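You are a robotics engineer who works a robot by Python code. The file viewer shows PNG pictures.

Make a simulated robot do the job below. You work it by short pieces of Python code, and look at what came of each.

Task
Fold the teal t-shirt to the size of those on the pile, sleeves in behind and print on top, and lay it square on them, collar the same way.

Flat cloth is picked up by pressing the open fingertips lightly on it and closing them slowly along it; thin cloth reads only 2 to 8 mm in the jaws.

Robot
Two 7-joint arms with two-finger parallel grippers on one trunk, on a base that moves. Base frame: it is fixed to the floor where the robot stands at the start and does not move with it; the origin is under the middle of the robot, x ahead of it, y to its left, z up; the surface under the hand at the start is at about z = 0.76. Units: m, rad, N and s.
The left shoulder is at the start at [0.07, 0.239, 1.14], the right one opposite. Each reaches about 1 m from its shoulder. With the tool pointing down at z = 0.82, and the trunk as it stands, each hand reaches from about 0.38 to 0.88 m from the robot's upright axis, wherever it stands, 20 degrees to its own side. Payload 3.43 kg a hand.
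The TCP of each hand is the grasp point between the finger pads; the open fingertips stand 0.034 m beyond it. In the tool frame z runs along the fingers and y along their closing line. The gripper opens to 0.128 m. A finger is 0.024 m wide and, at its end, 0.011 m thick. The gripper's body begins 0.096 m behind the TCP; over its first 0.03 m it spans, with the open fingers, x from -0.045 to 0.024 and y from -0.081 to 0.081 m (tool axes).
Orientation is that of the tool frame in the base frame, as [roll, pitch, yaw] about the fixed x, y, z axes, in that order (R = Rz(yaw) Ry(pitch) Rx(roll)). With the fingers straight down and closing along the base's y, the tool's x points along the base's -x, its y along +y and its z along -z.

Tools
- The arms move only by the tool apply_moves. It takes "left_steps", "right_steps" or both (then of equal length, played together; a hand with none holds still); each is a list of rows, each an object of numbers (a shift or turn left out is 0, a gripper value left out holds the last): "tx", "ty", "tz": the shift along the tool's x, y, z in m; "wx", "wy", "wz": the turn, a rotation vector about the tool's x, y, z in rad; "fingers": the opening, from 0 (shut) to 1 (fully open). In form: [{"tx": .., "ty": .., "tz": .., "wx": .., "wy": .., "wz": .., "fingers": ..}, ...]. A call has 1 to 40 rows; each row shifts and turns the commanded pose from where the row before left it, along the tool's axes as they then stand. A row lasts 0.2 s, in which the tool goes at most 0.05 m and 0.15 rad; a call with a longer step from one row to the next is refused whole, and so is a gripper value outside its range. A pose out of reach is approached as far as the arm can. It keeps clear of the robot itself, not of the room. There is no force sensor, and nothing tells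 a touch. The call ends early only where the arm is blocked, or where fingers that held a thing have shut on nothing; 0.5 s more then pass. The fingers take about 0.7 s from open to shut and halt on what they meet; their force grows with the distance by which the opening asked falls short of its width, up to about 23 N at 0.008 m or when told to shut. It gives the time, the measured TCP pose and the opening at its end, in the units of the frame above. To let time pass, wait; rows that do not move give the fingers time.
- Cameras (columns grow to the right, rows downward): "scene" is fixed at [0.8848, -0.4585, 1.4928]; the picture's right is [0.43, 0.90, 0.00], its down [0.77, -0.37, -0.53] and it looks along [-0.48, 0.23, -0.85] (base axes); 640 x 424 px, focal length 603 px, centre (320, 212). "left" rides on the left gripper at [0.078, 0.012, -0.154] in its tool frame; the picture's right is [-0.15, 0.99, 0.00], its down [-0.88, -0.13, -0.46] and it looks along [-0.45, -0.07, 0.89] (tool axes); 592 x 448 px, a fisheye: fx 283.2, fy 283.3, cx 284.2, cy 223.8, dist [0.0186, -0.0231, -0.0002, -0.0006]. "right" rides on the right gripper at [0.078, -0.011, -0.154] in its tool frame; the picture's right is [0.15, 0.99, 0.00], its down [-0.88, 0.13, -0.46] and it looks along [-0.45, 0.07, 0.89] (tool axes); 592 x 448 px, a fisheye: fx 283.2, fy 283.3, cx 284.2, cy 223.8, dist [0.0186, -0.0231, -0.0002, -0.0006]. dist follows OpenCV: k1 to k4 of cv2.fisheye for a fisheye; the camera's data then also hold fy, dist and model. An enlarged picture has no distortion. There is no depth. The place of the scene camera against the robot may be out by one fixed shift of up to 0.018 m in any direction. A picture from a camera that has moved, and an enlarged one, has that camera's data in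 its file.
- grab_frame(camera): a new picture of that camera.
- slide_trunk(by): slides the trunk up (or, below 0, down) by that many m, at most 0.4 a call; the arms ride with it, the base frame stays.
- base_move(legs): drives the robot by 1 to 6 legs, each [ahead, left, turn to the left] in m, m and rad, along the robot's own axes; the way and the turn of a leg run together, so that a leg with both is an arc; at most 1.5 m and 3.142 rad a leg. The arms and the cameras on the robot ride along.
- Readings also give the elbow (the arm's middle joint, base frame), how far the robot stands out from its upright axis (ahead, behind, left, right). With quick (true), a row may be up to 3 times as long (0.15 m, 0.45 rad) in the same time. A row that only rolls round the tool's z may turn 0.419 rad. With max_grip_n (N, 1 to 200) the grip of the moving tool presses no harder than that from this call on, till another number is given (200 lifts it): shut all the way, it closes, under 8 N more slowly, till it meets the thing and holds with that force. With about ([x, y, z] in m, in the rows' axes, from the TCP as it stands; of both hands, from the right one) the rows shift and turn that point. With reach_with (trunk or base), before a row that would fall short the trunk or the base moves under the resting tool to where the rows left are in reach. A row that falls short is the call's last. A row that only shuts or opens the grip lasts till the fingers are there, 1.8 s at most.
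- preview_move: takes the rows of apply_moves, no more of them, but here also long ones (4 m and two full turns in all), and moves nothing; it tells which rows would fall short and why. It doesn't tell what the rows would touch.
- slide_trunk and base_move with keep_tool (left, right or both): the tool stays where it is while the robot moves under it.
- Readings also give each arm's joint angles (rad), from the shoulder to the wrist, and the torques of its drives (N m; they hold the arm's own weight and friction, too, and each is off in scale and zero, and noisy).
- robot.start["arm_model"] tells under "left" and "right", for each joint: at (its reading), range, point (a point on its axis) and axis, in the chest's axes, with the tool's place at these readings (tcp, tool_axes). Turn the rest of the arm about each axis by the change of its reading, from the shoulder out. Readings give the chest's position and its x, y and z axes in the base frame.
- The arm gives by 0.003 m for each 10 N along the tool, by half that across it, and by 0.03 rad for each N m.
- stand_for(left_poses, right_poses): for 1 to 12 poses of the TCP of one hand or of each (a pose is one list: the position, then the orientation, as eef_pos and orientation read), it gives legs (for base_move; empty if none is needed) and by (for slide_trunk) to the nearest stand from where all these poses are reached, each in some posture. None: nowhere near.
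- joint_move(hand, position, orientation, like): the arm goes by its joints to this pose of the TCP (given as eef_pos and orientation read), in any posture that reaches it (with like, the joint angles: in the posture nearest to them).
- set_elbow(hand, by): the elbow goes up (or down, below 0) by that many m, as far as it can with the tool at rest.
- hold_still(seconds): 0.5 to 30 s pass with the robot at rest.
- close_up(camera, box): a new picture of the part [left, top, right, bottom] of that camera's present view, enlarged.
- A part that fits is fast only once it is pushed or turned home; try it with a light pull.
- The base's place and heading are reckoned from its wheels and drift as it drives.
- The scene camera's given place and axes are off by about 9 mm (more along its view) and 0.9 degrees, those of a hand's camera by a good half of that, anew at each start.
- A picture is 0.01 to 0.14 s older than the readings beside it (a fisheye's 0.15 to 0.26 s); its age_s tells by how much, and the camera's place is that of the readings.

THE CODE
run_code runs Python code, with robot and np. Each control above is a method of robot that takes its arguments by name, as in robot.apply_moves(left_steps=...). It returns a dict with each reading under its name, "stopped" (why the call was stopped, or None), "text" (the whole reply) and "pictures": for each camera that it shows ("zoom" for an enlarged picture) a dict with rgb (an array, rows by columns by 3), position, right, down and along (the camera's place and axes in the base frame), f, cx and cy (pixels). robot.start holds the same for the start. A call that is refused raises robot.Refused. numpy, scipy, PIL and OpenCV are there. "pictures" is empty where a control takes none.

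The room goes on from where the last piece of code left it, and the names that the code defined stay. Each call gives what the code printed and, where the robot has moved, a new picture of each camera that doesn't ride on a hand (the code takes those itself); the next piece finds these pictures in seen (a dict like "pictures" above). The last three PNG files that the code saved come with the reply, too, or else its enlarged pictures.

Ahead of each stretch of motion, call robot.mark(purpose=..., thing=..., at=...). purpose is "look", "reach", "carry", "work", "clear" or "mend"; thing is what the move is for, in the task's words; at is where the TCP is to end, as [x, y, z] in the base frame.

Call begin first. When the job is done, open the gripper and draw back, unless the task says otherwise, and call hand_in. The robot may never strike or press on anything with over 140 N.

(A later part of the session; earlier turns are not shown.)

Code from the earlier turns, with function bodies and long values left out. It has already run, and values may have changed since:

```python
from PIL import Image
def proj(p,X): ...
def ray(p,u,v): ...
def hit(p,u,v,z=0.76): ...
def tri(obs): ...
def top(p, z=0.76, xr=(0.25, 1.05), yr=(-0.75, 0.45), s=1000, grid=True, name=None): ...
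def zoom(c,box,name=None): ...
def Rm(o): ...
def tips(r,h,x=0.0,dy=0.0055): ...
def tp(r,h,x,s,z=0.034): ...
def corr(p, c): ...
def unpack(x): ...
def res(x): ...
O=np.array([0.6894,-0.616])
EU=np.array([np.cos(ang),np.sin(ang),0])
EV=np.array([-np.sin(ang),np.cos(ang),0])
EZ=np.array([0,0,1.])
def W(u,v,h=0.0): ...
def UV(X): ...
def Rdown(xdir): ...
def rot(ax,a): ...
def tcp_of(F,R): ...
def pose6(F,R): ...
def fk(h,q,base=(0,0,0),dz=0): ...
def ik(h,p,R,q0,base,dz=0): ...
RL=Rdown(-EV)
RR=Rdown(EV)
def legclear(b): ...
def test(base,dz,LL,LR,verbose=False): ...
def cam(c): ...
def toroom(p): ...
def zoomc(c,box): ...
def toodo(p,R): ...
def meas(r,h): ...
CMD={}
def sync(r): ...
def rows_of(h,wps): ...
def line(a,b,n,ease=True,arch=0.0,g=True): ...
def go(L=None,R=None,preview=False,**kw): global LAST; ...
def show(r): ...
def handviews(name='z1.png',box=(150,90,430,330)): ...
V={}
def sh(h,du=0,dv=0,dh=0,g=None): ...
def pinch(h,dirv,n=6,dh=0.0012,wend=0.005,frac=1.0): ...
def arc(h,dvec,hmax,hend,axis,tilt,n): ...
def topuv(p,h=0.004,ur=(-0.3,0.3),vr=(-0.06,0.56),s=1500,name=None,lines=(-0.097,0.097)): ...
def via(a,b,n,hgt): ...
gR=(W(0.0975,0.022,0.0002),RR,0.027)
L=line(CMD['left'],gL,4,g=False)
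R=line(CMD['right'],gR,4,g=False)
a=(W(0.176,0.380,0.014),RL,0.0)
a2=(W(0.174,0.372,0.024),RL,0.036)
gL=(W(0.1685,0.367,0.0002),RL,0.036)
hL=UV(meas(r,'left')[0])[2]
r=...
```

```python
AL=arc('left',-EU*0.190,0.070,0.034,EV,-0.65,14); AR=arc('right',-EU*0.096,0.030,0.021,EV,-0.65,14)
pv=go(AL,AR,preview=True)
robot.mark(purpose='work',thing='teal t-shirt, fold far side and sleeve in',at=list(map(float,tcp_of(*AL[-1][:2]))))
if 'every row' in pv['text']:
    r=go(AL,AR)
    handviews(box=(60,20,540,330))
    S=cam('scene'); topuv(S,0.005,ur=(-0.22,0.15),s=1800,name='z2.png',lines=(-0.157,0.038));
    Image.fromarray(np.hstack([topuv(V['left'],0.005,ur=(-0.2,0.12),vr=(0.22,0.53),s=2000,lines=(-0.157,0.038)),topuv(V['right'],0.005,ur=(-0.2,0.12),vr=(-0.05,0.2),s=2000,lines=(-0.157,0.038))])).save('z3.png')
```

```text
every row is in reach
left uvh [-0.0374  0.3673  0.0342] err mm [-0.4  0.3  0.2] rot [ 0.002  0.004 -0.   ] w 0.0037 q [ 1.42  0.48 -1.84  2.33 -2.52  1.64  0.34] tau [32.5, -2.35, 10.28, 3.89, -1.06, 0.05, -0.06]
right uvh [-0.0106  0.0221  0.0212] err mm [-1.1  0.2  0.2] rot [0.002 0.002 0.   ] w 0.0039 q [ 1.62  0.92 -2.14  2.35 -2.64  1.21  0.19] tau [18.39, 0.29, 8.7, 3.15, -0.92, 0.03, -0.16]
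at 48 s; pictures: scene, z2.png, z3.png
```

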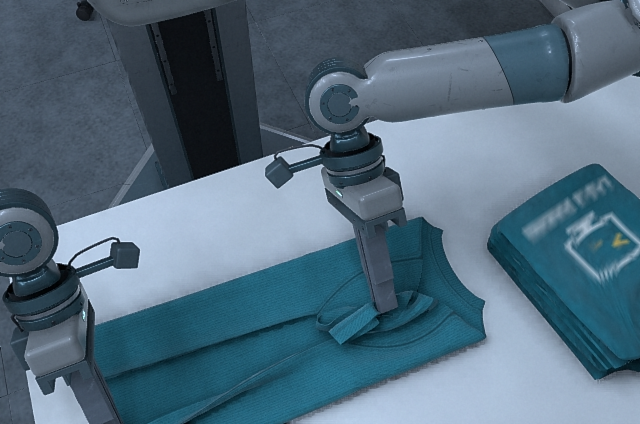

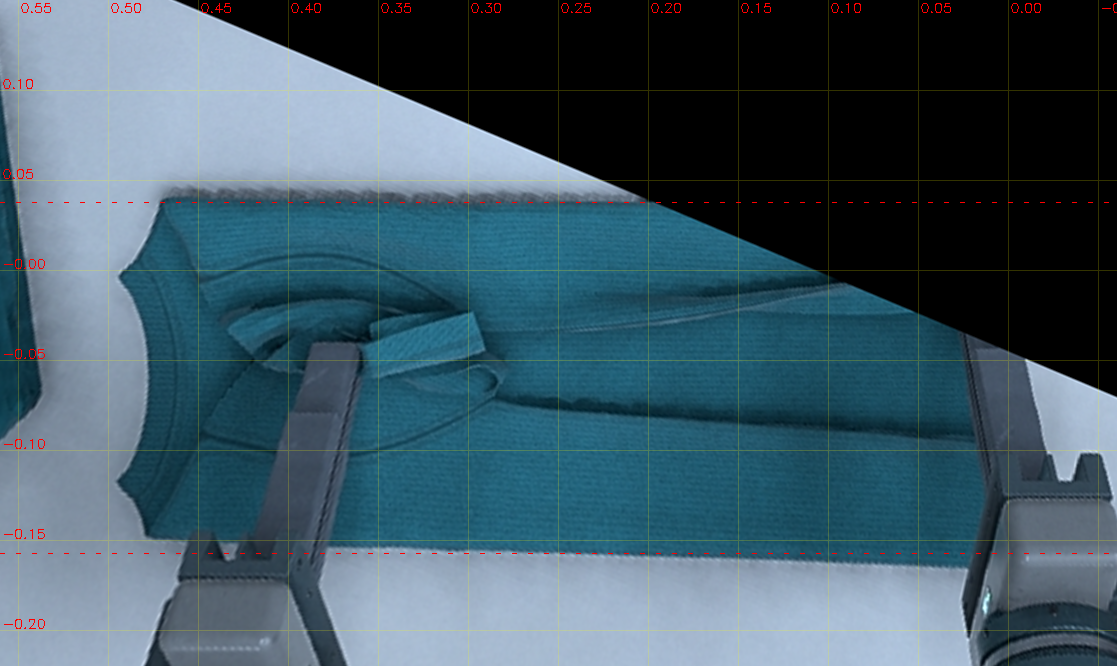

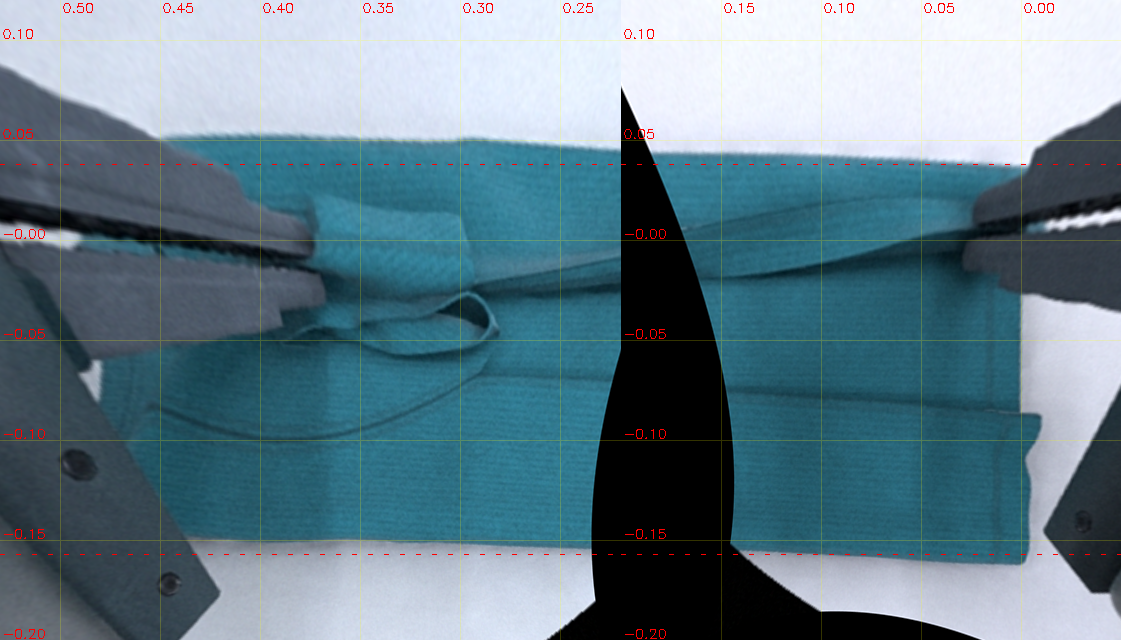

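```python
robot.mark(purpose='clear',thing='teal t-shirt, let go of the far side',at=list(map(float,tcp_of(W(-0.055,0.365,0.032),RL))))
a2=(W(-0.056,0.365,0.032),rot(EV,-0.15)@RL,0.036); b2=(W(-0.030,0.022,0.020),rot(EV,-0.15)@RR,0.036)
r=go(line(CMD['left'],a2,5),line(CMD['right'],b2,5))
handviews(box=(100,20,500,330))
za=zoomc('scene',[290,255,470,374]); zb=zoomc('scene',[60,305,240,424])
Image.fromarray(np.hstack([za['rgb'],zb['rgb']])).save('z2.png')
```

```text
left uvh [-0.0564  0.3655  0.0332] err mm [-0.4  0.5  1.2] rot [ 0.002  0.003 -0.   ] w 0.0357 q [ 1.48  0.5  -1.7   2.08 -1.87  1.47  0.03] tau [33.77, -2.47, 10.63, 3.24, -0.57, -0.18, -0.02]
right uvh [-0.0313  0.0226  0.0208] err mm [-1.3  0.6  0.8] rot [0.    0.001 0.   ] w 0.0359 q [ 1.81  0.83 -2.17  2.09 -1.8   1.08 -0.26] tau [21.31, -3.27, 9.06, 1.02, -0.57, -0.19, -0.03]
at 50 s; pictures: scene, z1.png, z2.png
```

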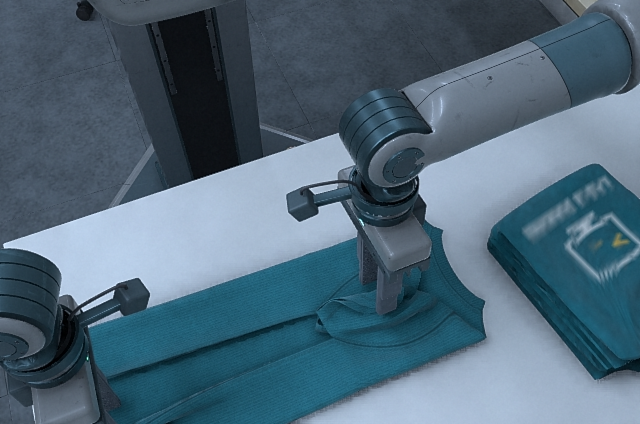

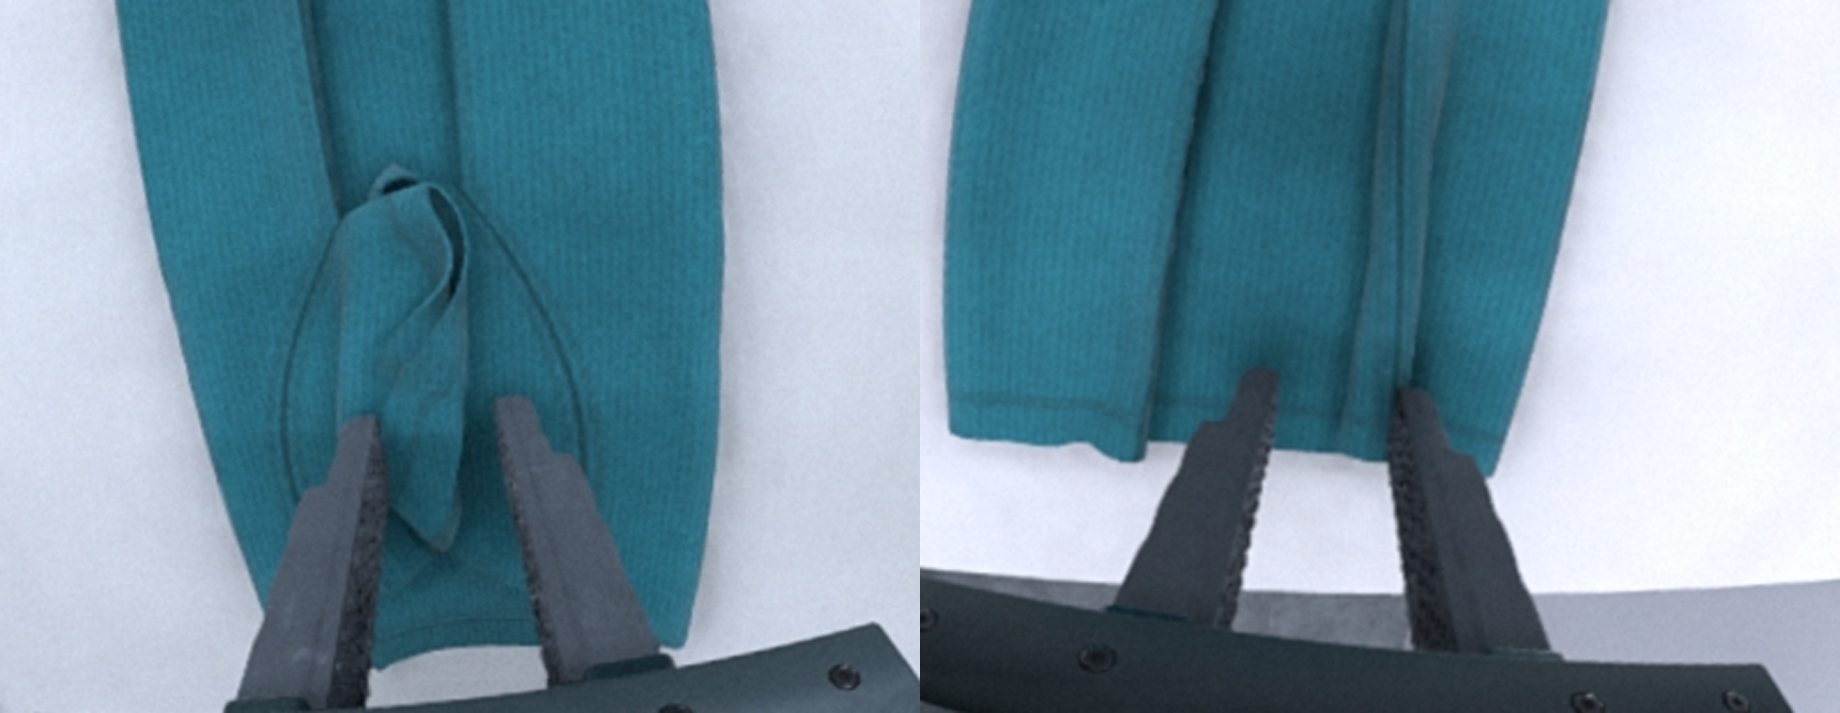

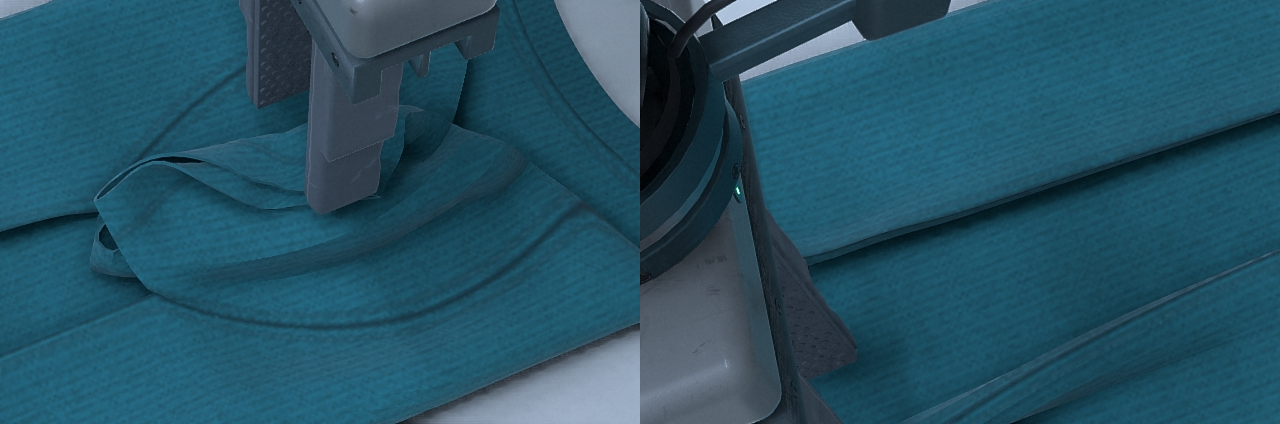

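```python
a1=(W(-0.115,0.372,0.026),RL,0.036); a2=(W(-0.125,0.36,0.075),RL,0.036)
b0=(W(-0.024,0.024,0.0135),RR,0.022); b1=(W(-0.062,0.024,0.0125),RR,0.022); b2=(W(-0.072,0.03,0.07),RR,0.03)
L=line(CMD['left'],a1,7,ease=False,g=False)+line(a1,a2,3,g=False); R=line(CMD['right'],b0,2)+line(b0,b1,5,ease=False,g=False)+line(b1,b2,3)
r=go(L,R)
handviews(box=(60,20,540,330))
S=cam('scene'); topuv(S,0.005,ur=(-0.22,0.15),s=1800,name='z2.png',lines=(-0.157,0.038));
za=zoomc('scene',[290,255,470,374]); zb=zoomc('scene',[60,305,240,424])
Image.fromarray(np.hstack([za['rgb'],zb['rgb']])).save('z3.png')
handviews('z4.png',box=(60,20,540,330))
```

```text
left uvh [-0.1253  0.3607  0.076 ] err mm [-0.3  0.7  1. ] rot [-0.004 -0.001 -0.   ] w 0.0357 q [ 1.54  0.5  -1.63  2.18 -1.65  1.52  0.11] tau [32.79, -2.54, 10.97, 2.74, -0.3, -0.12, -0.06]
right uvh [-0.0733  0.0299  0.0706] err mm [-1.3 -0.   0.6] rot [-0.005  0.001 -0.002] w 0.0308 q [ 1.9   0.83 -2.13  2.12 -1.54  1.2  -0.34] tau [20.19, -3.66, 8.93, 0.59, -0.26, -0.03, -0.06]
at 53 s; pictures: scene, z2.png, z3.png
```

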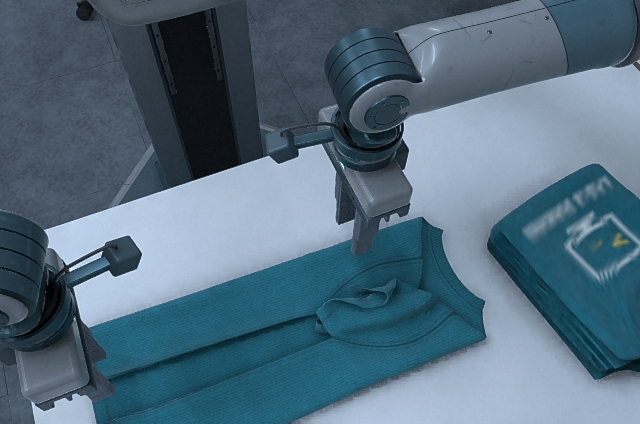

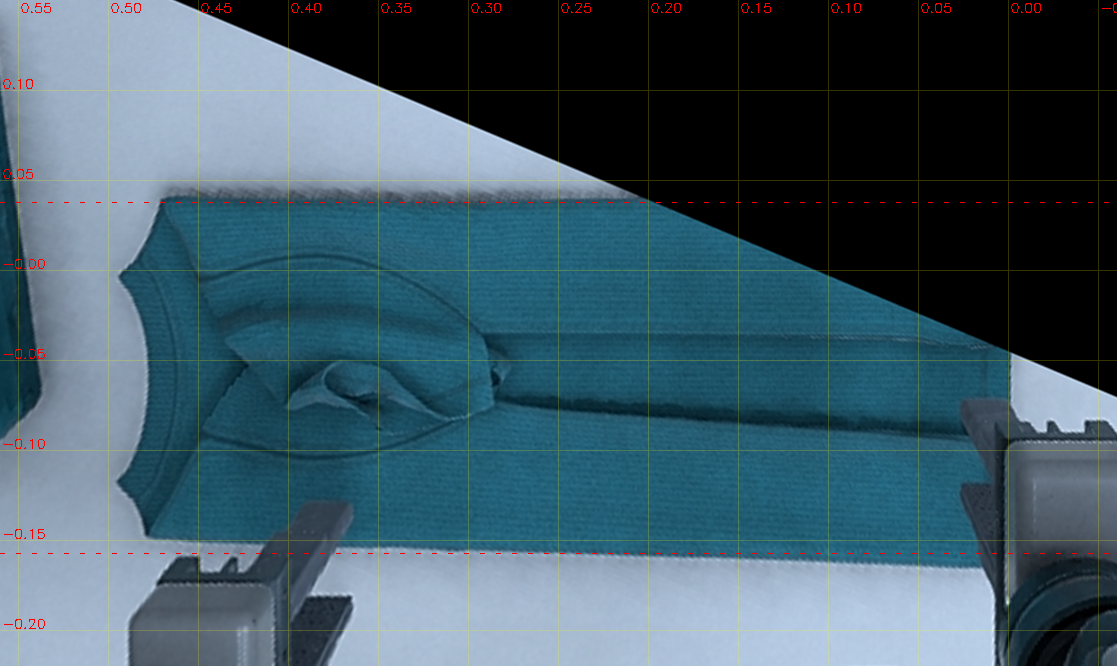

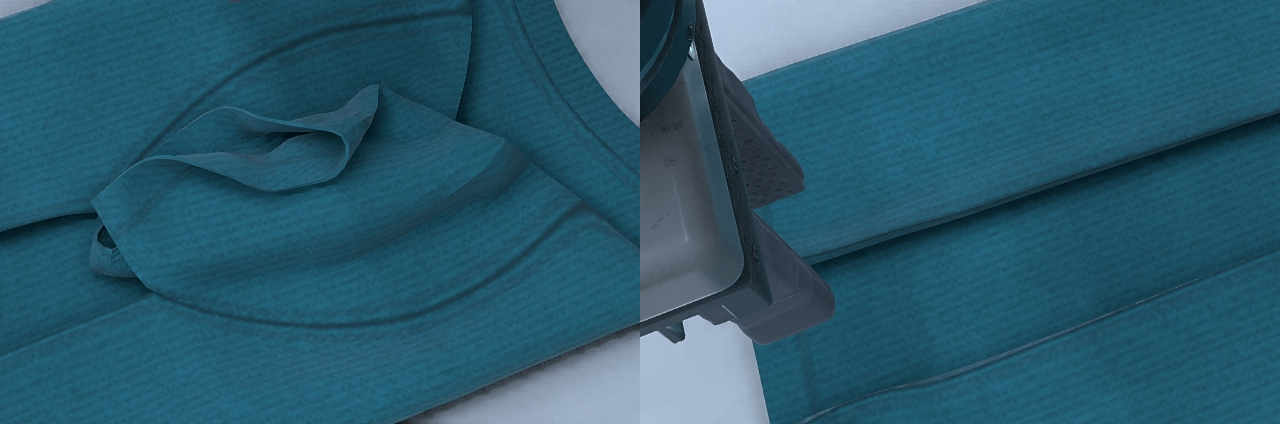

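```python
uv=proj(V['left'],W(-0.055,0.36,0.015)); print(uv)
zc=zoomc('left',[int(uv[0]-65),int(uv[1]-65),int(uv[0]+65),int(uv[1]+65)])
Image.fromarray(zc['rgb']).save('z1.png')
ims=[]
for h in (0.012,0.02,0.028):
    ims.append(np.vstack([topuv(p,h,ur=(-0.12,0.0),vr=(0.27,0.45),s=2500,lines=()) for p in (za,zc)]))
Image.fromarray(np.hstack(ims)).save('z2.png')
topuv(V['right'],0.005,ur=(-0.2,0.08),vr=(-0.05,0.2),s=2500,lines=(),name='z3.png');
```

```text
[217.178771   193.97122923]
at 53 s; pictures: z1.png, z2.png, z3.png
```

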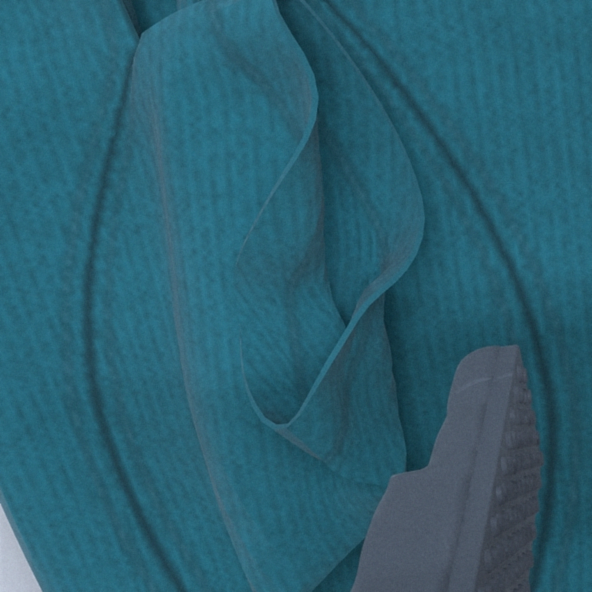

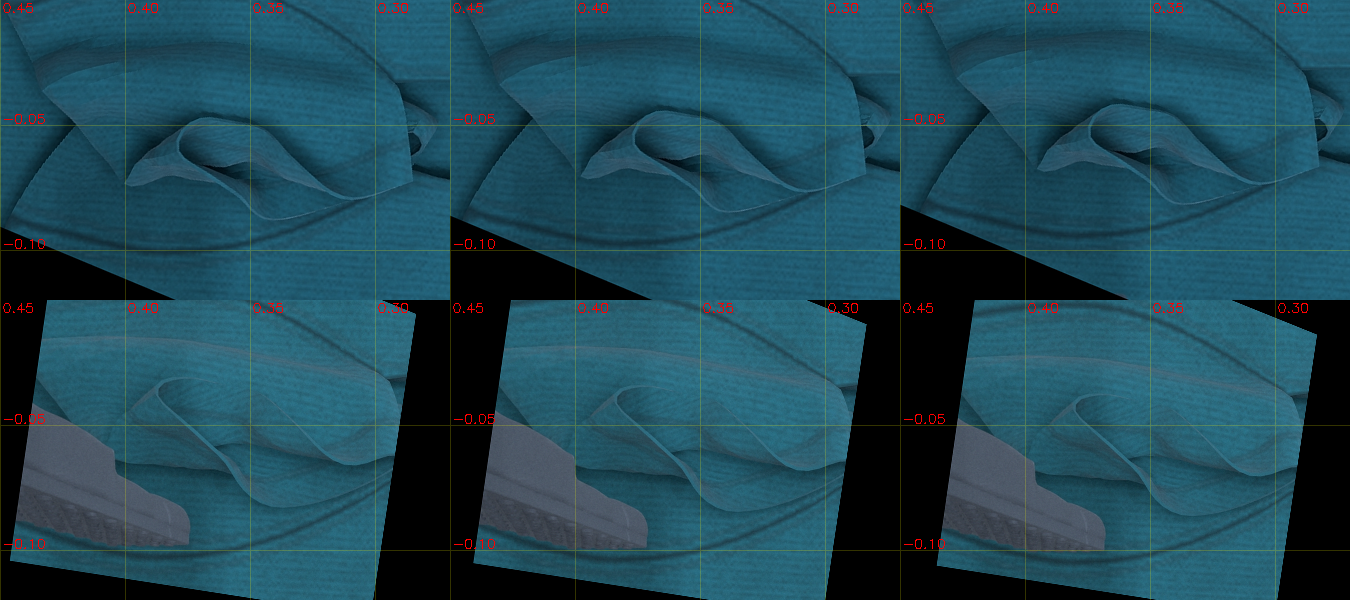

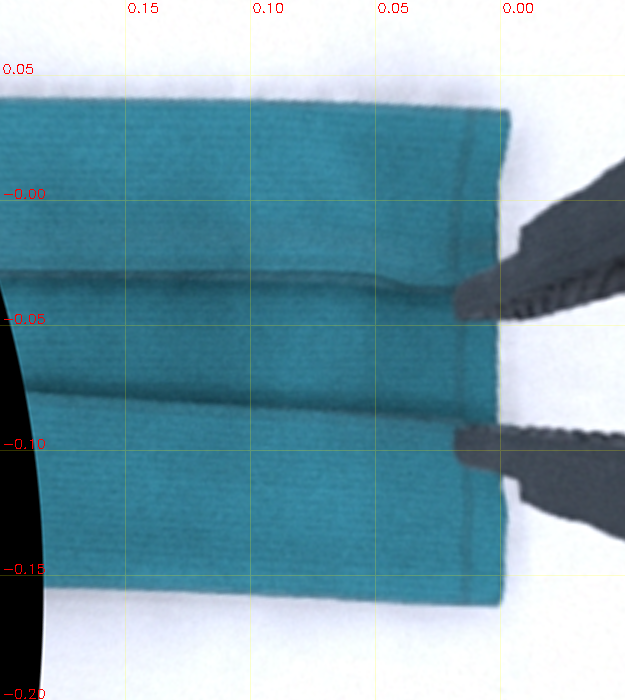

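```python
robot.mark(purpose='work',thing='teal t-shirt, smooth the far cuff down',at=list(map(float,tcp_of(W(-0.10,0.37,0.012),RL))))
a0=(W(-0.026,0.37,0.05),RL,0.0)
pth=[(-0.026,0.036),(-0.036,0.027),(-0.05,0.0235),(-0.064,0.021),(-0.078,0.017),(-0.091,0.013),(-0.101,0.0115),(-0.103,0.0115),(-0.108,0.03),(-0.112,0.06)]
L=line(CMD['left'],a0,4,arch=0.005)+[(W(u,0.37,h),RL,None) for u,h in pth]
r=go(L)
za=zoomc('scene',[290,235,470,354])
V['left']=cam('left'); uv=proj(V['left'],W(-0.06,0.36,0.015))
zc=zoomc('left',[int(uv[0]-95),int(uv[1]-63),int(uv[0]+95),int(uv[1]+63)])
Image.fromarray(za['rgb']).save('z1.png'); Image.fromarray(zc['rgb']).save('z2.png')
```

```text
left uvh [-0.1126  0.3709  0.0607] err mm [-0.5  0.9  0.7] rot [-0.002  0.002 -0.   ] w 0.0 q [ 1.5   0.52 -1.64  2.14 -1.68  1.52  0.05] tau [33.68, -2.43, 11.02, 2.59, -0.23, -0.13, -0.1]
right uvh [-0.0735  0.0299  0.0706] err mm [-1.5 -0.   0.6] rot [-0.005  0.001 -0.002] w 0.0308 q [ 1.9   0.83 -2.13  2.12 -1.54  1.2  -0.34] tau [20.1, -3.69, 9.2, 0.26, -0.37, -0.1, -0.19]
at 56 s; pictures: scene, z1.png, z2.png
```

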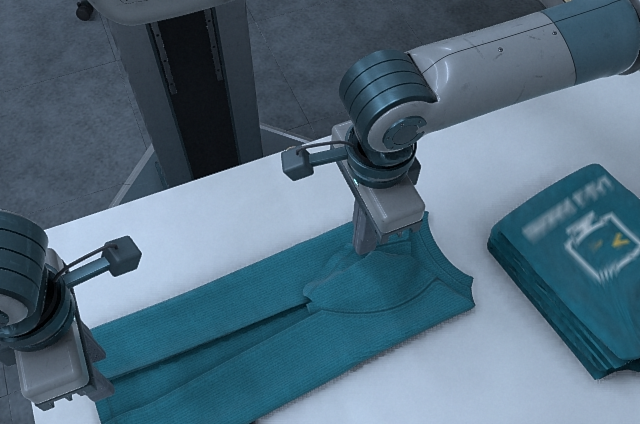

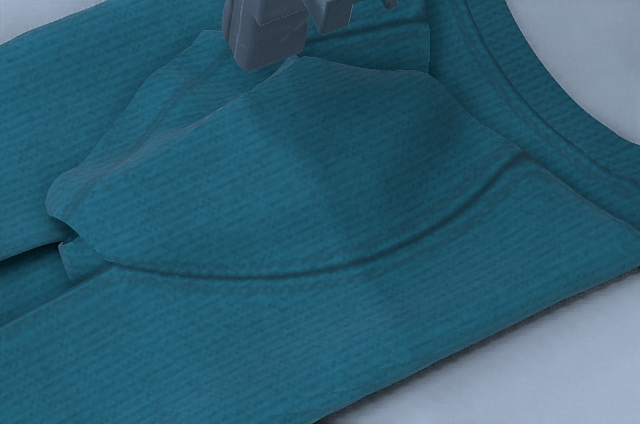

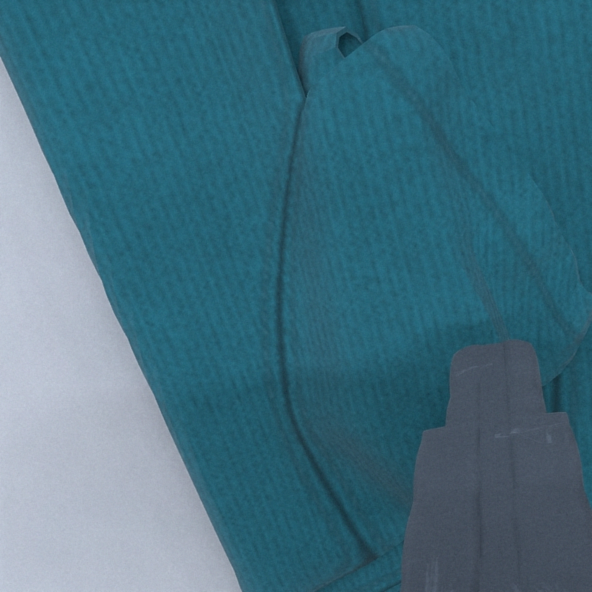

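```python
S=cam('scene'); V['right']=cam('right')
topuv(S,0.004,ur=(-0.23,0.1),s=1900,name='z1.png',lines=())
Image.fromarray(np.hstack([topuv(V['left'],0.004,ur=(-0.23,0.1),vr=(0.22,0.54),s=1900,lines=()),topuv(V['right'],0.004,ur=(-0.23,0.1),vr=(-0.05,0.22),s=1900,lines=())])).save('z2.png')
```

```text
at 56 s; pictures: z1.png, z2.png
```

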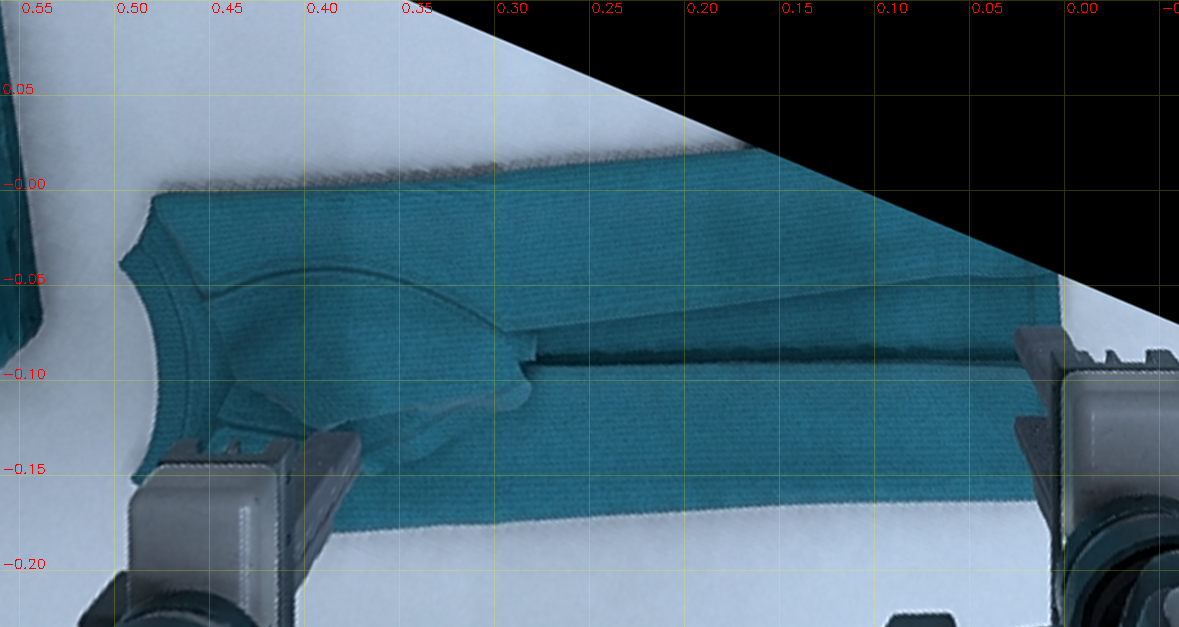

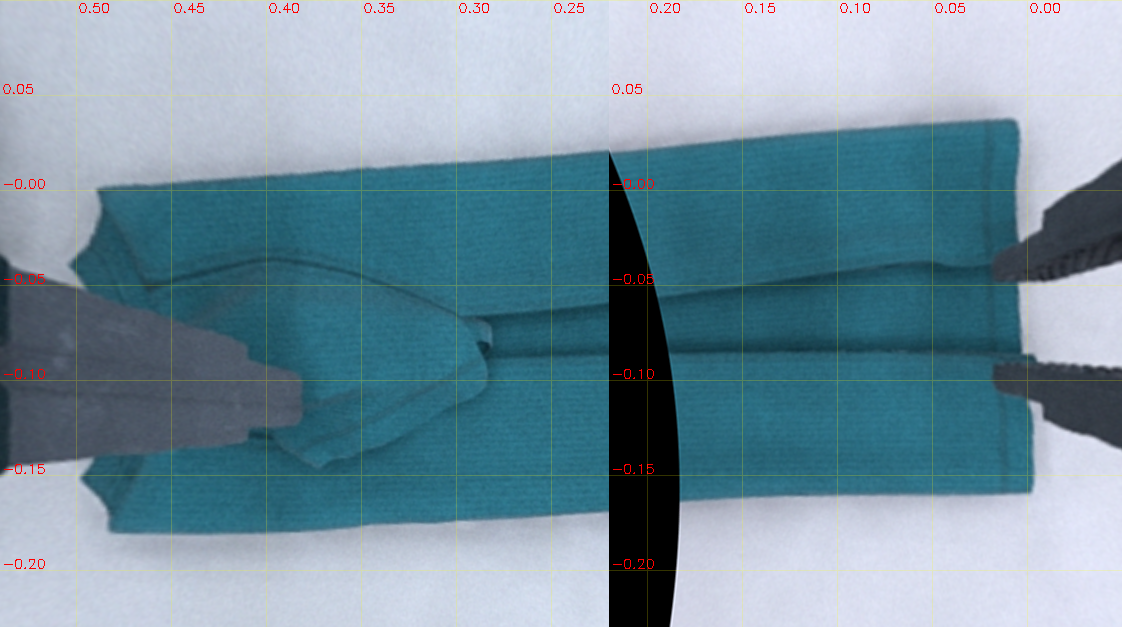

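```python
O_old,EU_old,EV_old=O.copy(),EU.copy(),EV.copy()
O=W(-0.062,0.002)[:2]; ang=np.radians(0.3)
EU=np.array([np.cos(ang),np.sin(ang),0]); EV=np.array([-np.sin(ang),np.cos(ang),0])
print(O)
lean=0.09
HL=rot(EV,lean)@Rdown(EU); HR=rot(EV,-lean)@Rdown(EU)
def hull(F,R):
    p=tcp_of(F,R); S=[]
    S.append((p+R@[0.088,0,-0.168],0.026))
    for z in (-0.16,-0.2,-0.236): S.append((p+R@[0,0,z],0.05))
    for y in (-0.055,0,0.055): S.append((p+R@[0,y,-0.12],0.032))
    S.append((p+R@[-0.03,0,-0.112],0.022))
    return S
def clear(L,R): return [round(min(np.linalg.norm(a-b)-ra-rb for a,ra in hull(l[0],l[1]) for b,rb in hull(r[0],r[1])),3) for l,r in zip(L,R)]
gL=(W(0.076,0.033,0.022),HL,0.046); gR=(W(-0.076,0.031,0.022),HR,0.046)
L=line(CMD['left'],gL,16,arch=0.03); m=(W(-0.08,0.031,0.05),HR,0.046); R=line(CMD['right'],m,13)+line(m,gR,3)
print(clear(L,R))
def foldpath(st,dv,r,hend,tilt,n):
    F,R,g=st; out=[]; h0=UV(F)[2]
    for i in range(1,n+1):
        t=i/n; a=0.45*t+0.55*(1-np.cos(np.pi*t))/2
        out.append((F+EV*dv*a+EZ*(0.9*r*(1-abs(1-2*a)**1.9)+(hend-h0)*a),rot(EU,-tilt*t)@R,None))
    return out
FL=foldpath((W(0.076,0.052,0.006),HL,0),0.37,0.18,0.032,0.55,20); FR=foldpath((W(-0.076,0.052,0.006),HR,0),0.37,0.18,0.032,0.55,20)
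pv=go(L+FL,R+FR,preview=True)
```

```text
[ 0.62759888 -0.61065004]
[np.float64(0.104), np.float64(0.089), np.float64(0.073), np.float64(0.058), np.float64(0.047), np.float64(0.042), np.float64(0.044), np.float64(0.04), np.float64(0.021), np.float64(0.01), np.float64(0.011), np.float64(0.023), np.float64(0.027), np.float64(0.024), np.float64(0.024), np.float64(0.025)]
every row is in reach
at 56 s; pictures: scene
```

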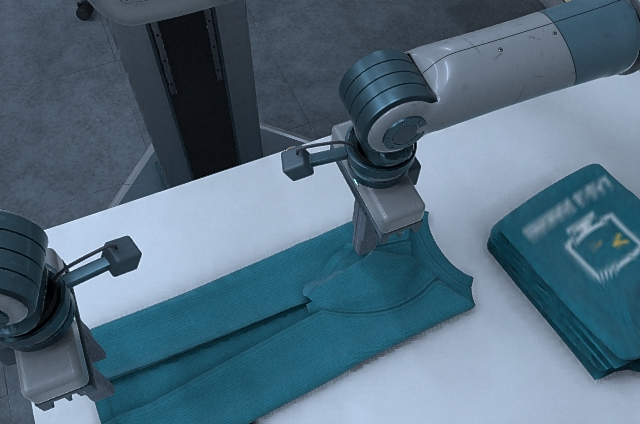

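```python
L=line(CMD['left'],gL,16,arch=0.03); L=[(F+EU*0.045*np.sin(np.pi*(i+1)/16),R_,g) for i,(F,R_,g) in enumerate(L)]
m=(W(-0.085,0.031,0.05),HR,0.046); R=line(CMD['right'],m,13)+line(m,gR,3)
print(np.array(clear(L,R)))
pv=go(L,R,preview=True)
robot.mark(purpose='reach',thing='teal t-shirt, both hem corners',at=list(map(float,tcp_of(*gL[:2]))))
if 'every row' in pv['text']:
    r=go(L,R)
    handviews(box=(100,20,500,330))
    S=cam('scene'); topuv(S,0.004,ur=(-0.16,0.16),s=1900,name='z2.png',lines=())
    Image.fromarray(np.hstack([topuv(V[c],0.005,ur=(-0.14,0.14),vr=(-0.07,0.15),s=2400,lines=()) for c in ('left','right')])).save('z3.png')
```

```text
[0.103 0.088 0.075 0.067 0.065 0.07  0.06  0.043 0.034 0.033 0.04  0.051
 0.053 0.044 0.034 0.025]
every row is in reach
left uvh [0.0759 0.0332 0.023 ] err mm [-0.1  0.2  1. ] rot [ 0.002  0.001 -0.002] w 0.046 q [ 1.44 -0.38 -1.62  0.78 -1.58  1.51  1.21] tau [38.31, -3.94, 8.67, 3.41, -0.12, 0.01, 0.02]
right uvh [-0.0774  0.0311  0.0231] err mm [-1.4  0.1  1.1] rot [0.002 0.003 0.004] w 0.0467 q [ 1.79  0.91 -2.15  2.38 -1.88  1.18  1.45] tau [18.54, -1.62, 7.94, 2.08, -0.45, -0.03, -0.02]
at 60 s; pictures: scene, z1.png, z2.png, z3.png
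```

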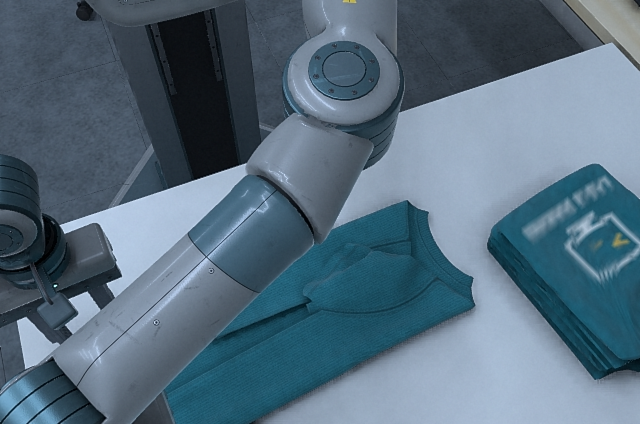

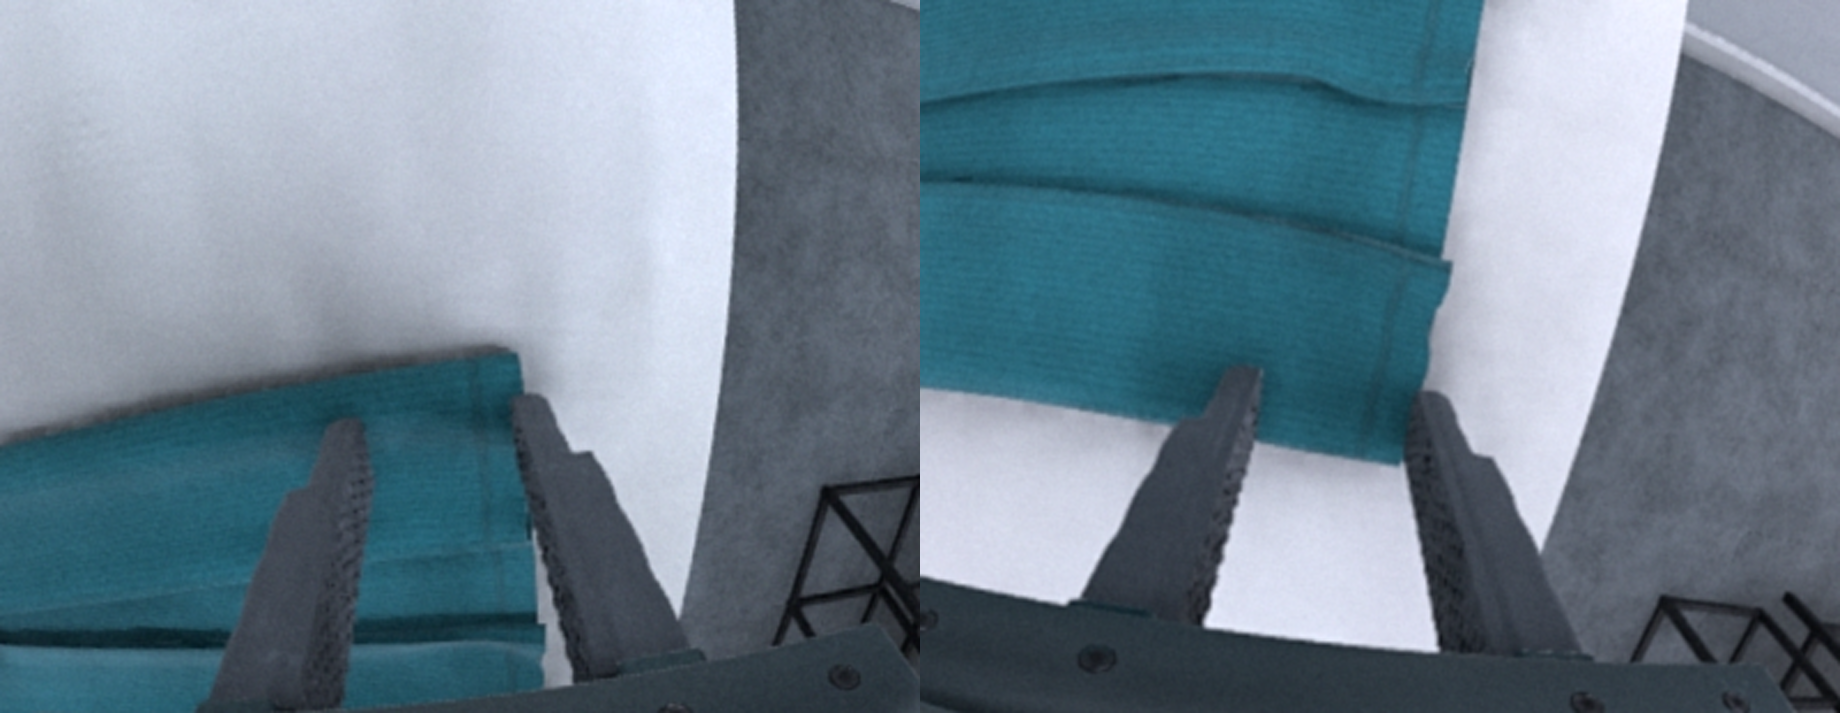

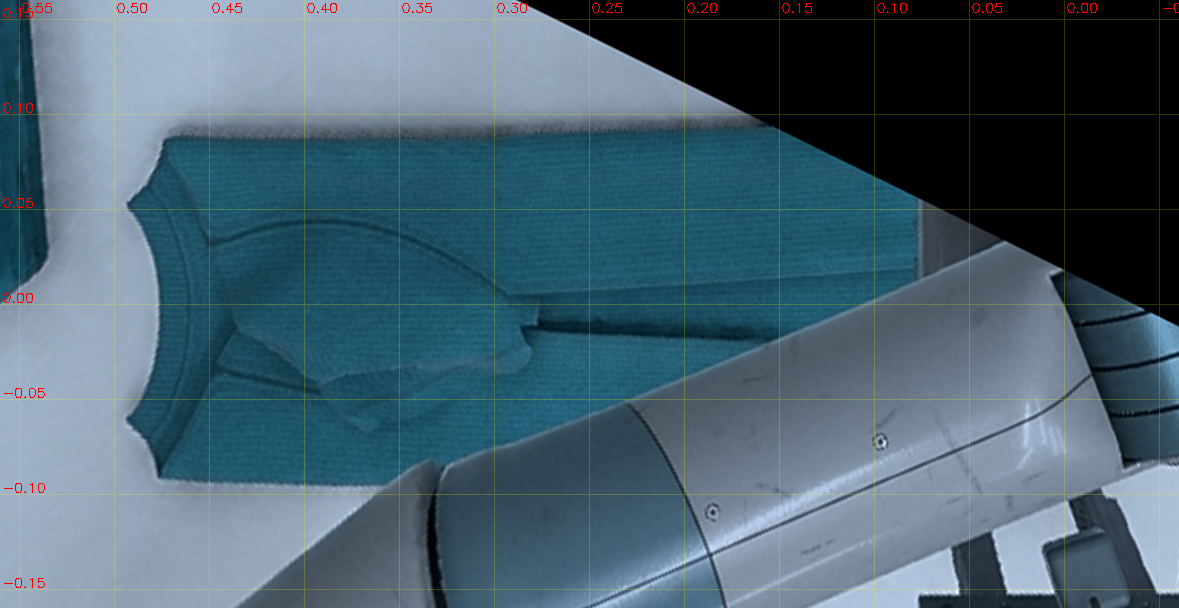

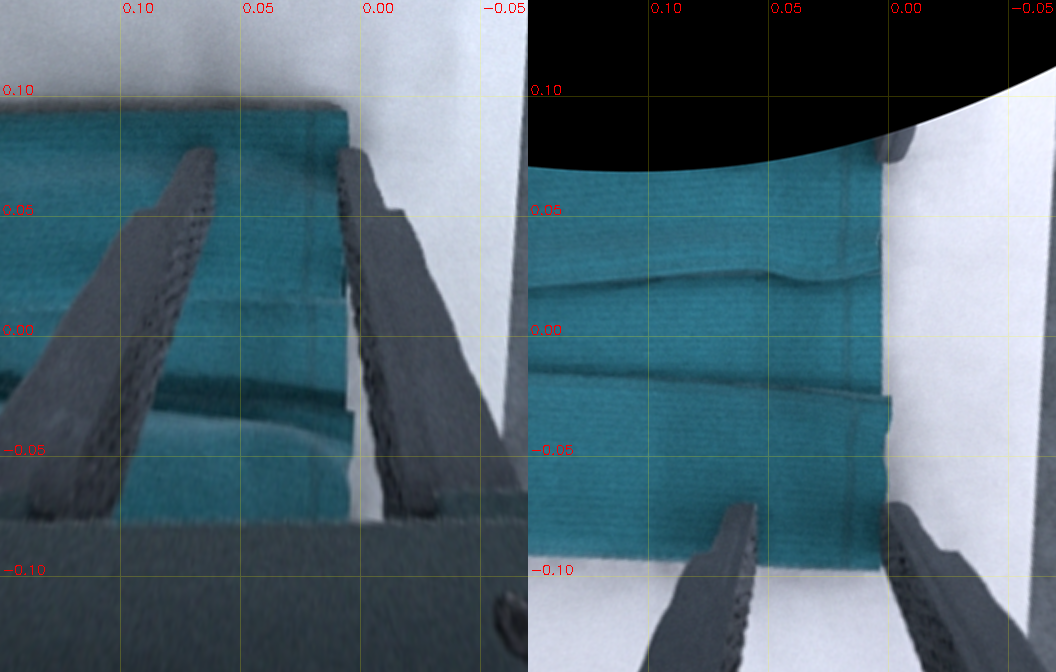

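```python
def down(h,u,v,hs):
    F,R,g=CMD[h]; return [(W(u,v,x),R,None) for x in hs]
r=go(down('left',0.074,0.0365,(0.014,0.008,0.0042)),down('right',-0.074,0.0355,(0.014,0.008,0.0042)))
robot.mark(purpose='work',thing='teal t-shirt, pinch both hem corners',at=list(map(float,tcp_of(W(0.074,0.054,0.006),HL))))
r=go(pinch('left',EV,n=7,dh=0.0008,wend=0.010),pinch('right',EV,n=7,dh=0.0008,wend=0.010))
handviews(box=(120,40,460,330))
```

```text
left uvh [0.0737 0.037  0.0068] err mm [-0.3  0.5  2.6] rot [ 0.002  0.001 -0.002] w 0.046 q [ 1.41 -0.37 -1.64  0.79 -1.59  1.49  1.21] tau [35.47, -4.85, 8.37, 3.02, -0.37, -0.36, 0.07]
right uvh [-0.0751  0.0354  0.0065] err mm [-1.1 -0.1  2.3] rot [-0.002  0.003 -0.   ] w 0.0439 q [ 1.74  0.89 -2.15  2.36 -1.92  1.17  1.47] tau [16.56, -1.12, 6.69, 2.08, -0.4, -0.11, -0.15]
left uvh [0.0735 0.0547 0.0071] err mm [-0.5  0.2  2.1] rot [ 0.004  0.001 -0.003] w 0.0087 q [ 1.42 -0.31 -1.64  0.89 -1.59  1.49  1.25] tau [36.33, -4.04, 8.59, 3.13, -0.13, 0.01, 0.05]
right uvh [-0.0744  0.0538  0.0071] err mm [-0.4  0.3  2.1] rot [-0.002 -0.001 -0.   ] w 0.006 q [ 1.74  0.83 -2.14  2.36 -1.93  1.18  1.53] tau [17.0, -1.86, 7.35, 2.15, -0.37, -0.39, -0.06]
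at 69 s; pictures: scene, z1.png
```

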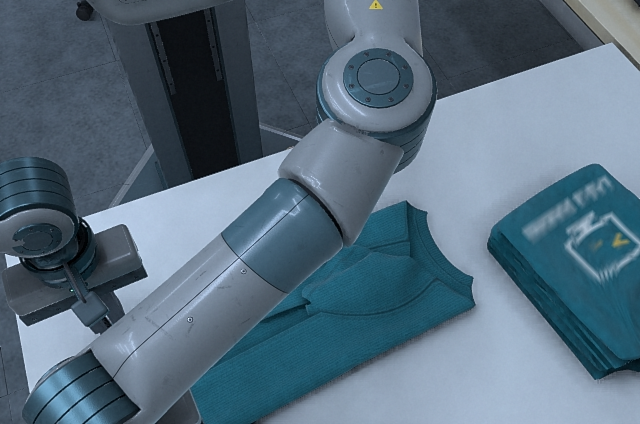

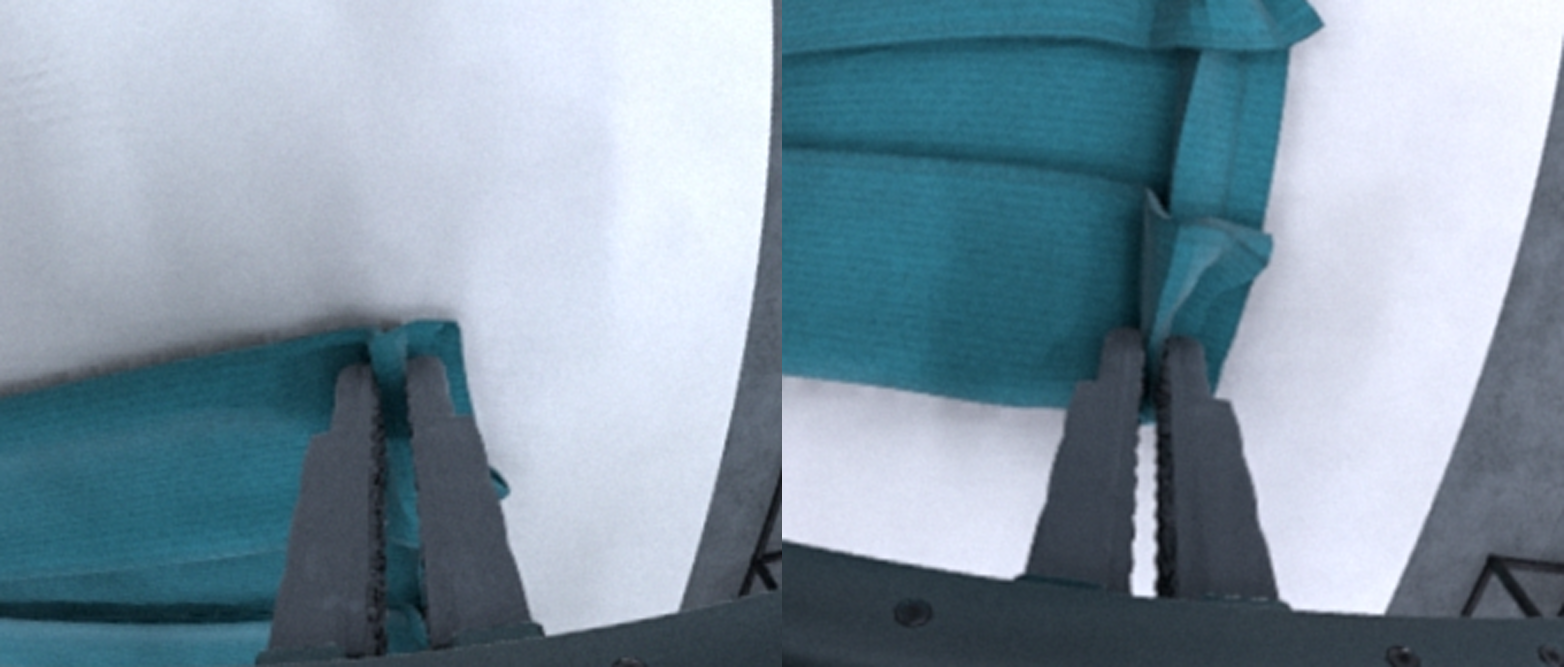

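```python
FL=foldpath(CMD['left'],0.366,0.185,0.032,0.55,20); FR=foldpath(CMD['right'],0.367,0.185,0.032,0.55,20)
pv=go(FL,FR,preview=True)
robot.mark(purpose='work',thing='teal t-shirt, fold the hem up to the collar',at=list(map(float,tcp_of(*FL[-1][:2]))))
if 'every row' in pv['text']:
    r=go(FL[:11],FR[:11])
    handviews(box=(60,0,540,330))
```

```text
every row is in reach
left uvh [0.0736 0.2627 0.1842] err mm [-0.4  1.2  1. ] rot [ 0.    -0.002 -0.004] w 0.0085 q [ 1.55  0.39 -1.37  1.7  -1.42  1.48  1.35] tau [37.94, -2.34, 11.52, 2.73, -0.27, -0.4, -0.07]
right uvh [-0.0756  0.2629  0.1834] err mm [-1.6  1.8  0.1] rot [ 0.003 -0.    -0.001] w 0.0055 q [ 2.04  0.11 -1.85  2.1  -1.28  1.48  1.8 ] tau [21.46, 3.89, 8.67, -0.75, -0.27, 0.28, -0.11]
at 73 s; pictures: scene
```

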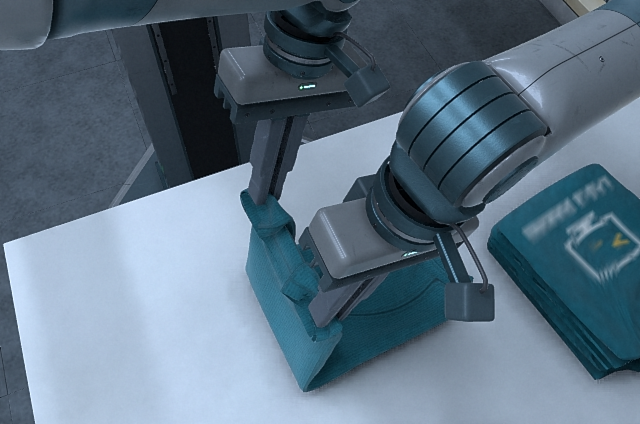

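```python
r=go(FL[11:],FR[11:])
handviews('z3.png',box=(60,0,540,330))
S=cam('scene'); topuv(S,0.008,ur=(-0.16,0.16),vr=(0.15,0.56),s=2200,name='z2.png',lines=())
Image.fromarray(np.hstack([topuv(V[c],0.008,ur=(-0.15,0.15),vr=(0.2,0.55),s=1800,lines=()) for c in ('left','right')])).save('z4.png')
```

```text
left uvh [0.0735 0.4212 0.0327] err mm [-0.5  0.7  0.7] rot [ 0.     0.    -0.002] w 0.0083 q [ 1.18  0.83 -1.32  1.8  -1.44  1.19  0.89] tau [32.9, 1.56, 11.31, 3.39, 0.05, -0.42, -0.01]
right uvh [-0.075   0.4221  0.0322] err mm [-1.   1.6  0.2] rot [-0.003 -0.    -0.001] w 0.0055 q [ 1.58 -0.41 -1.91  1.47 -1.49  1.79  1.79] tau [21.24, 0.62, 9.31, 1.05, -0.24, 0.46, -0.07]
at 77 s; pictures: scene, z2.png, z4.png
```

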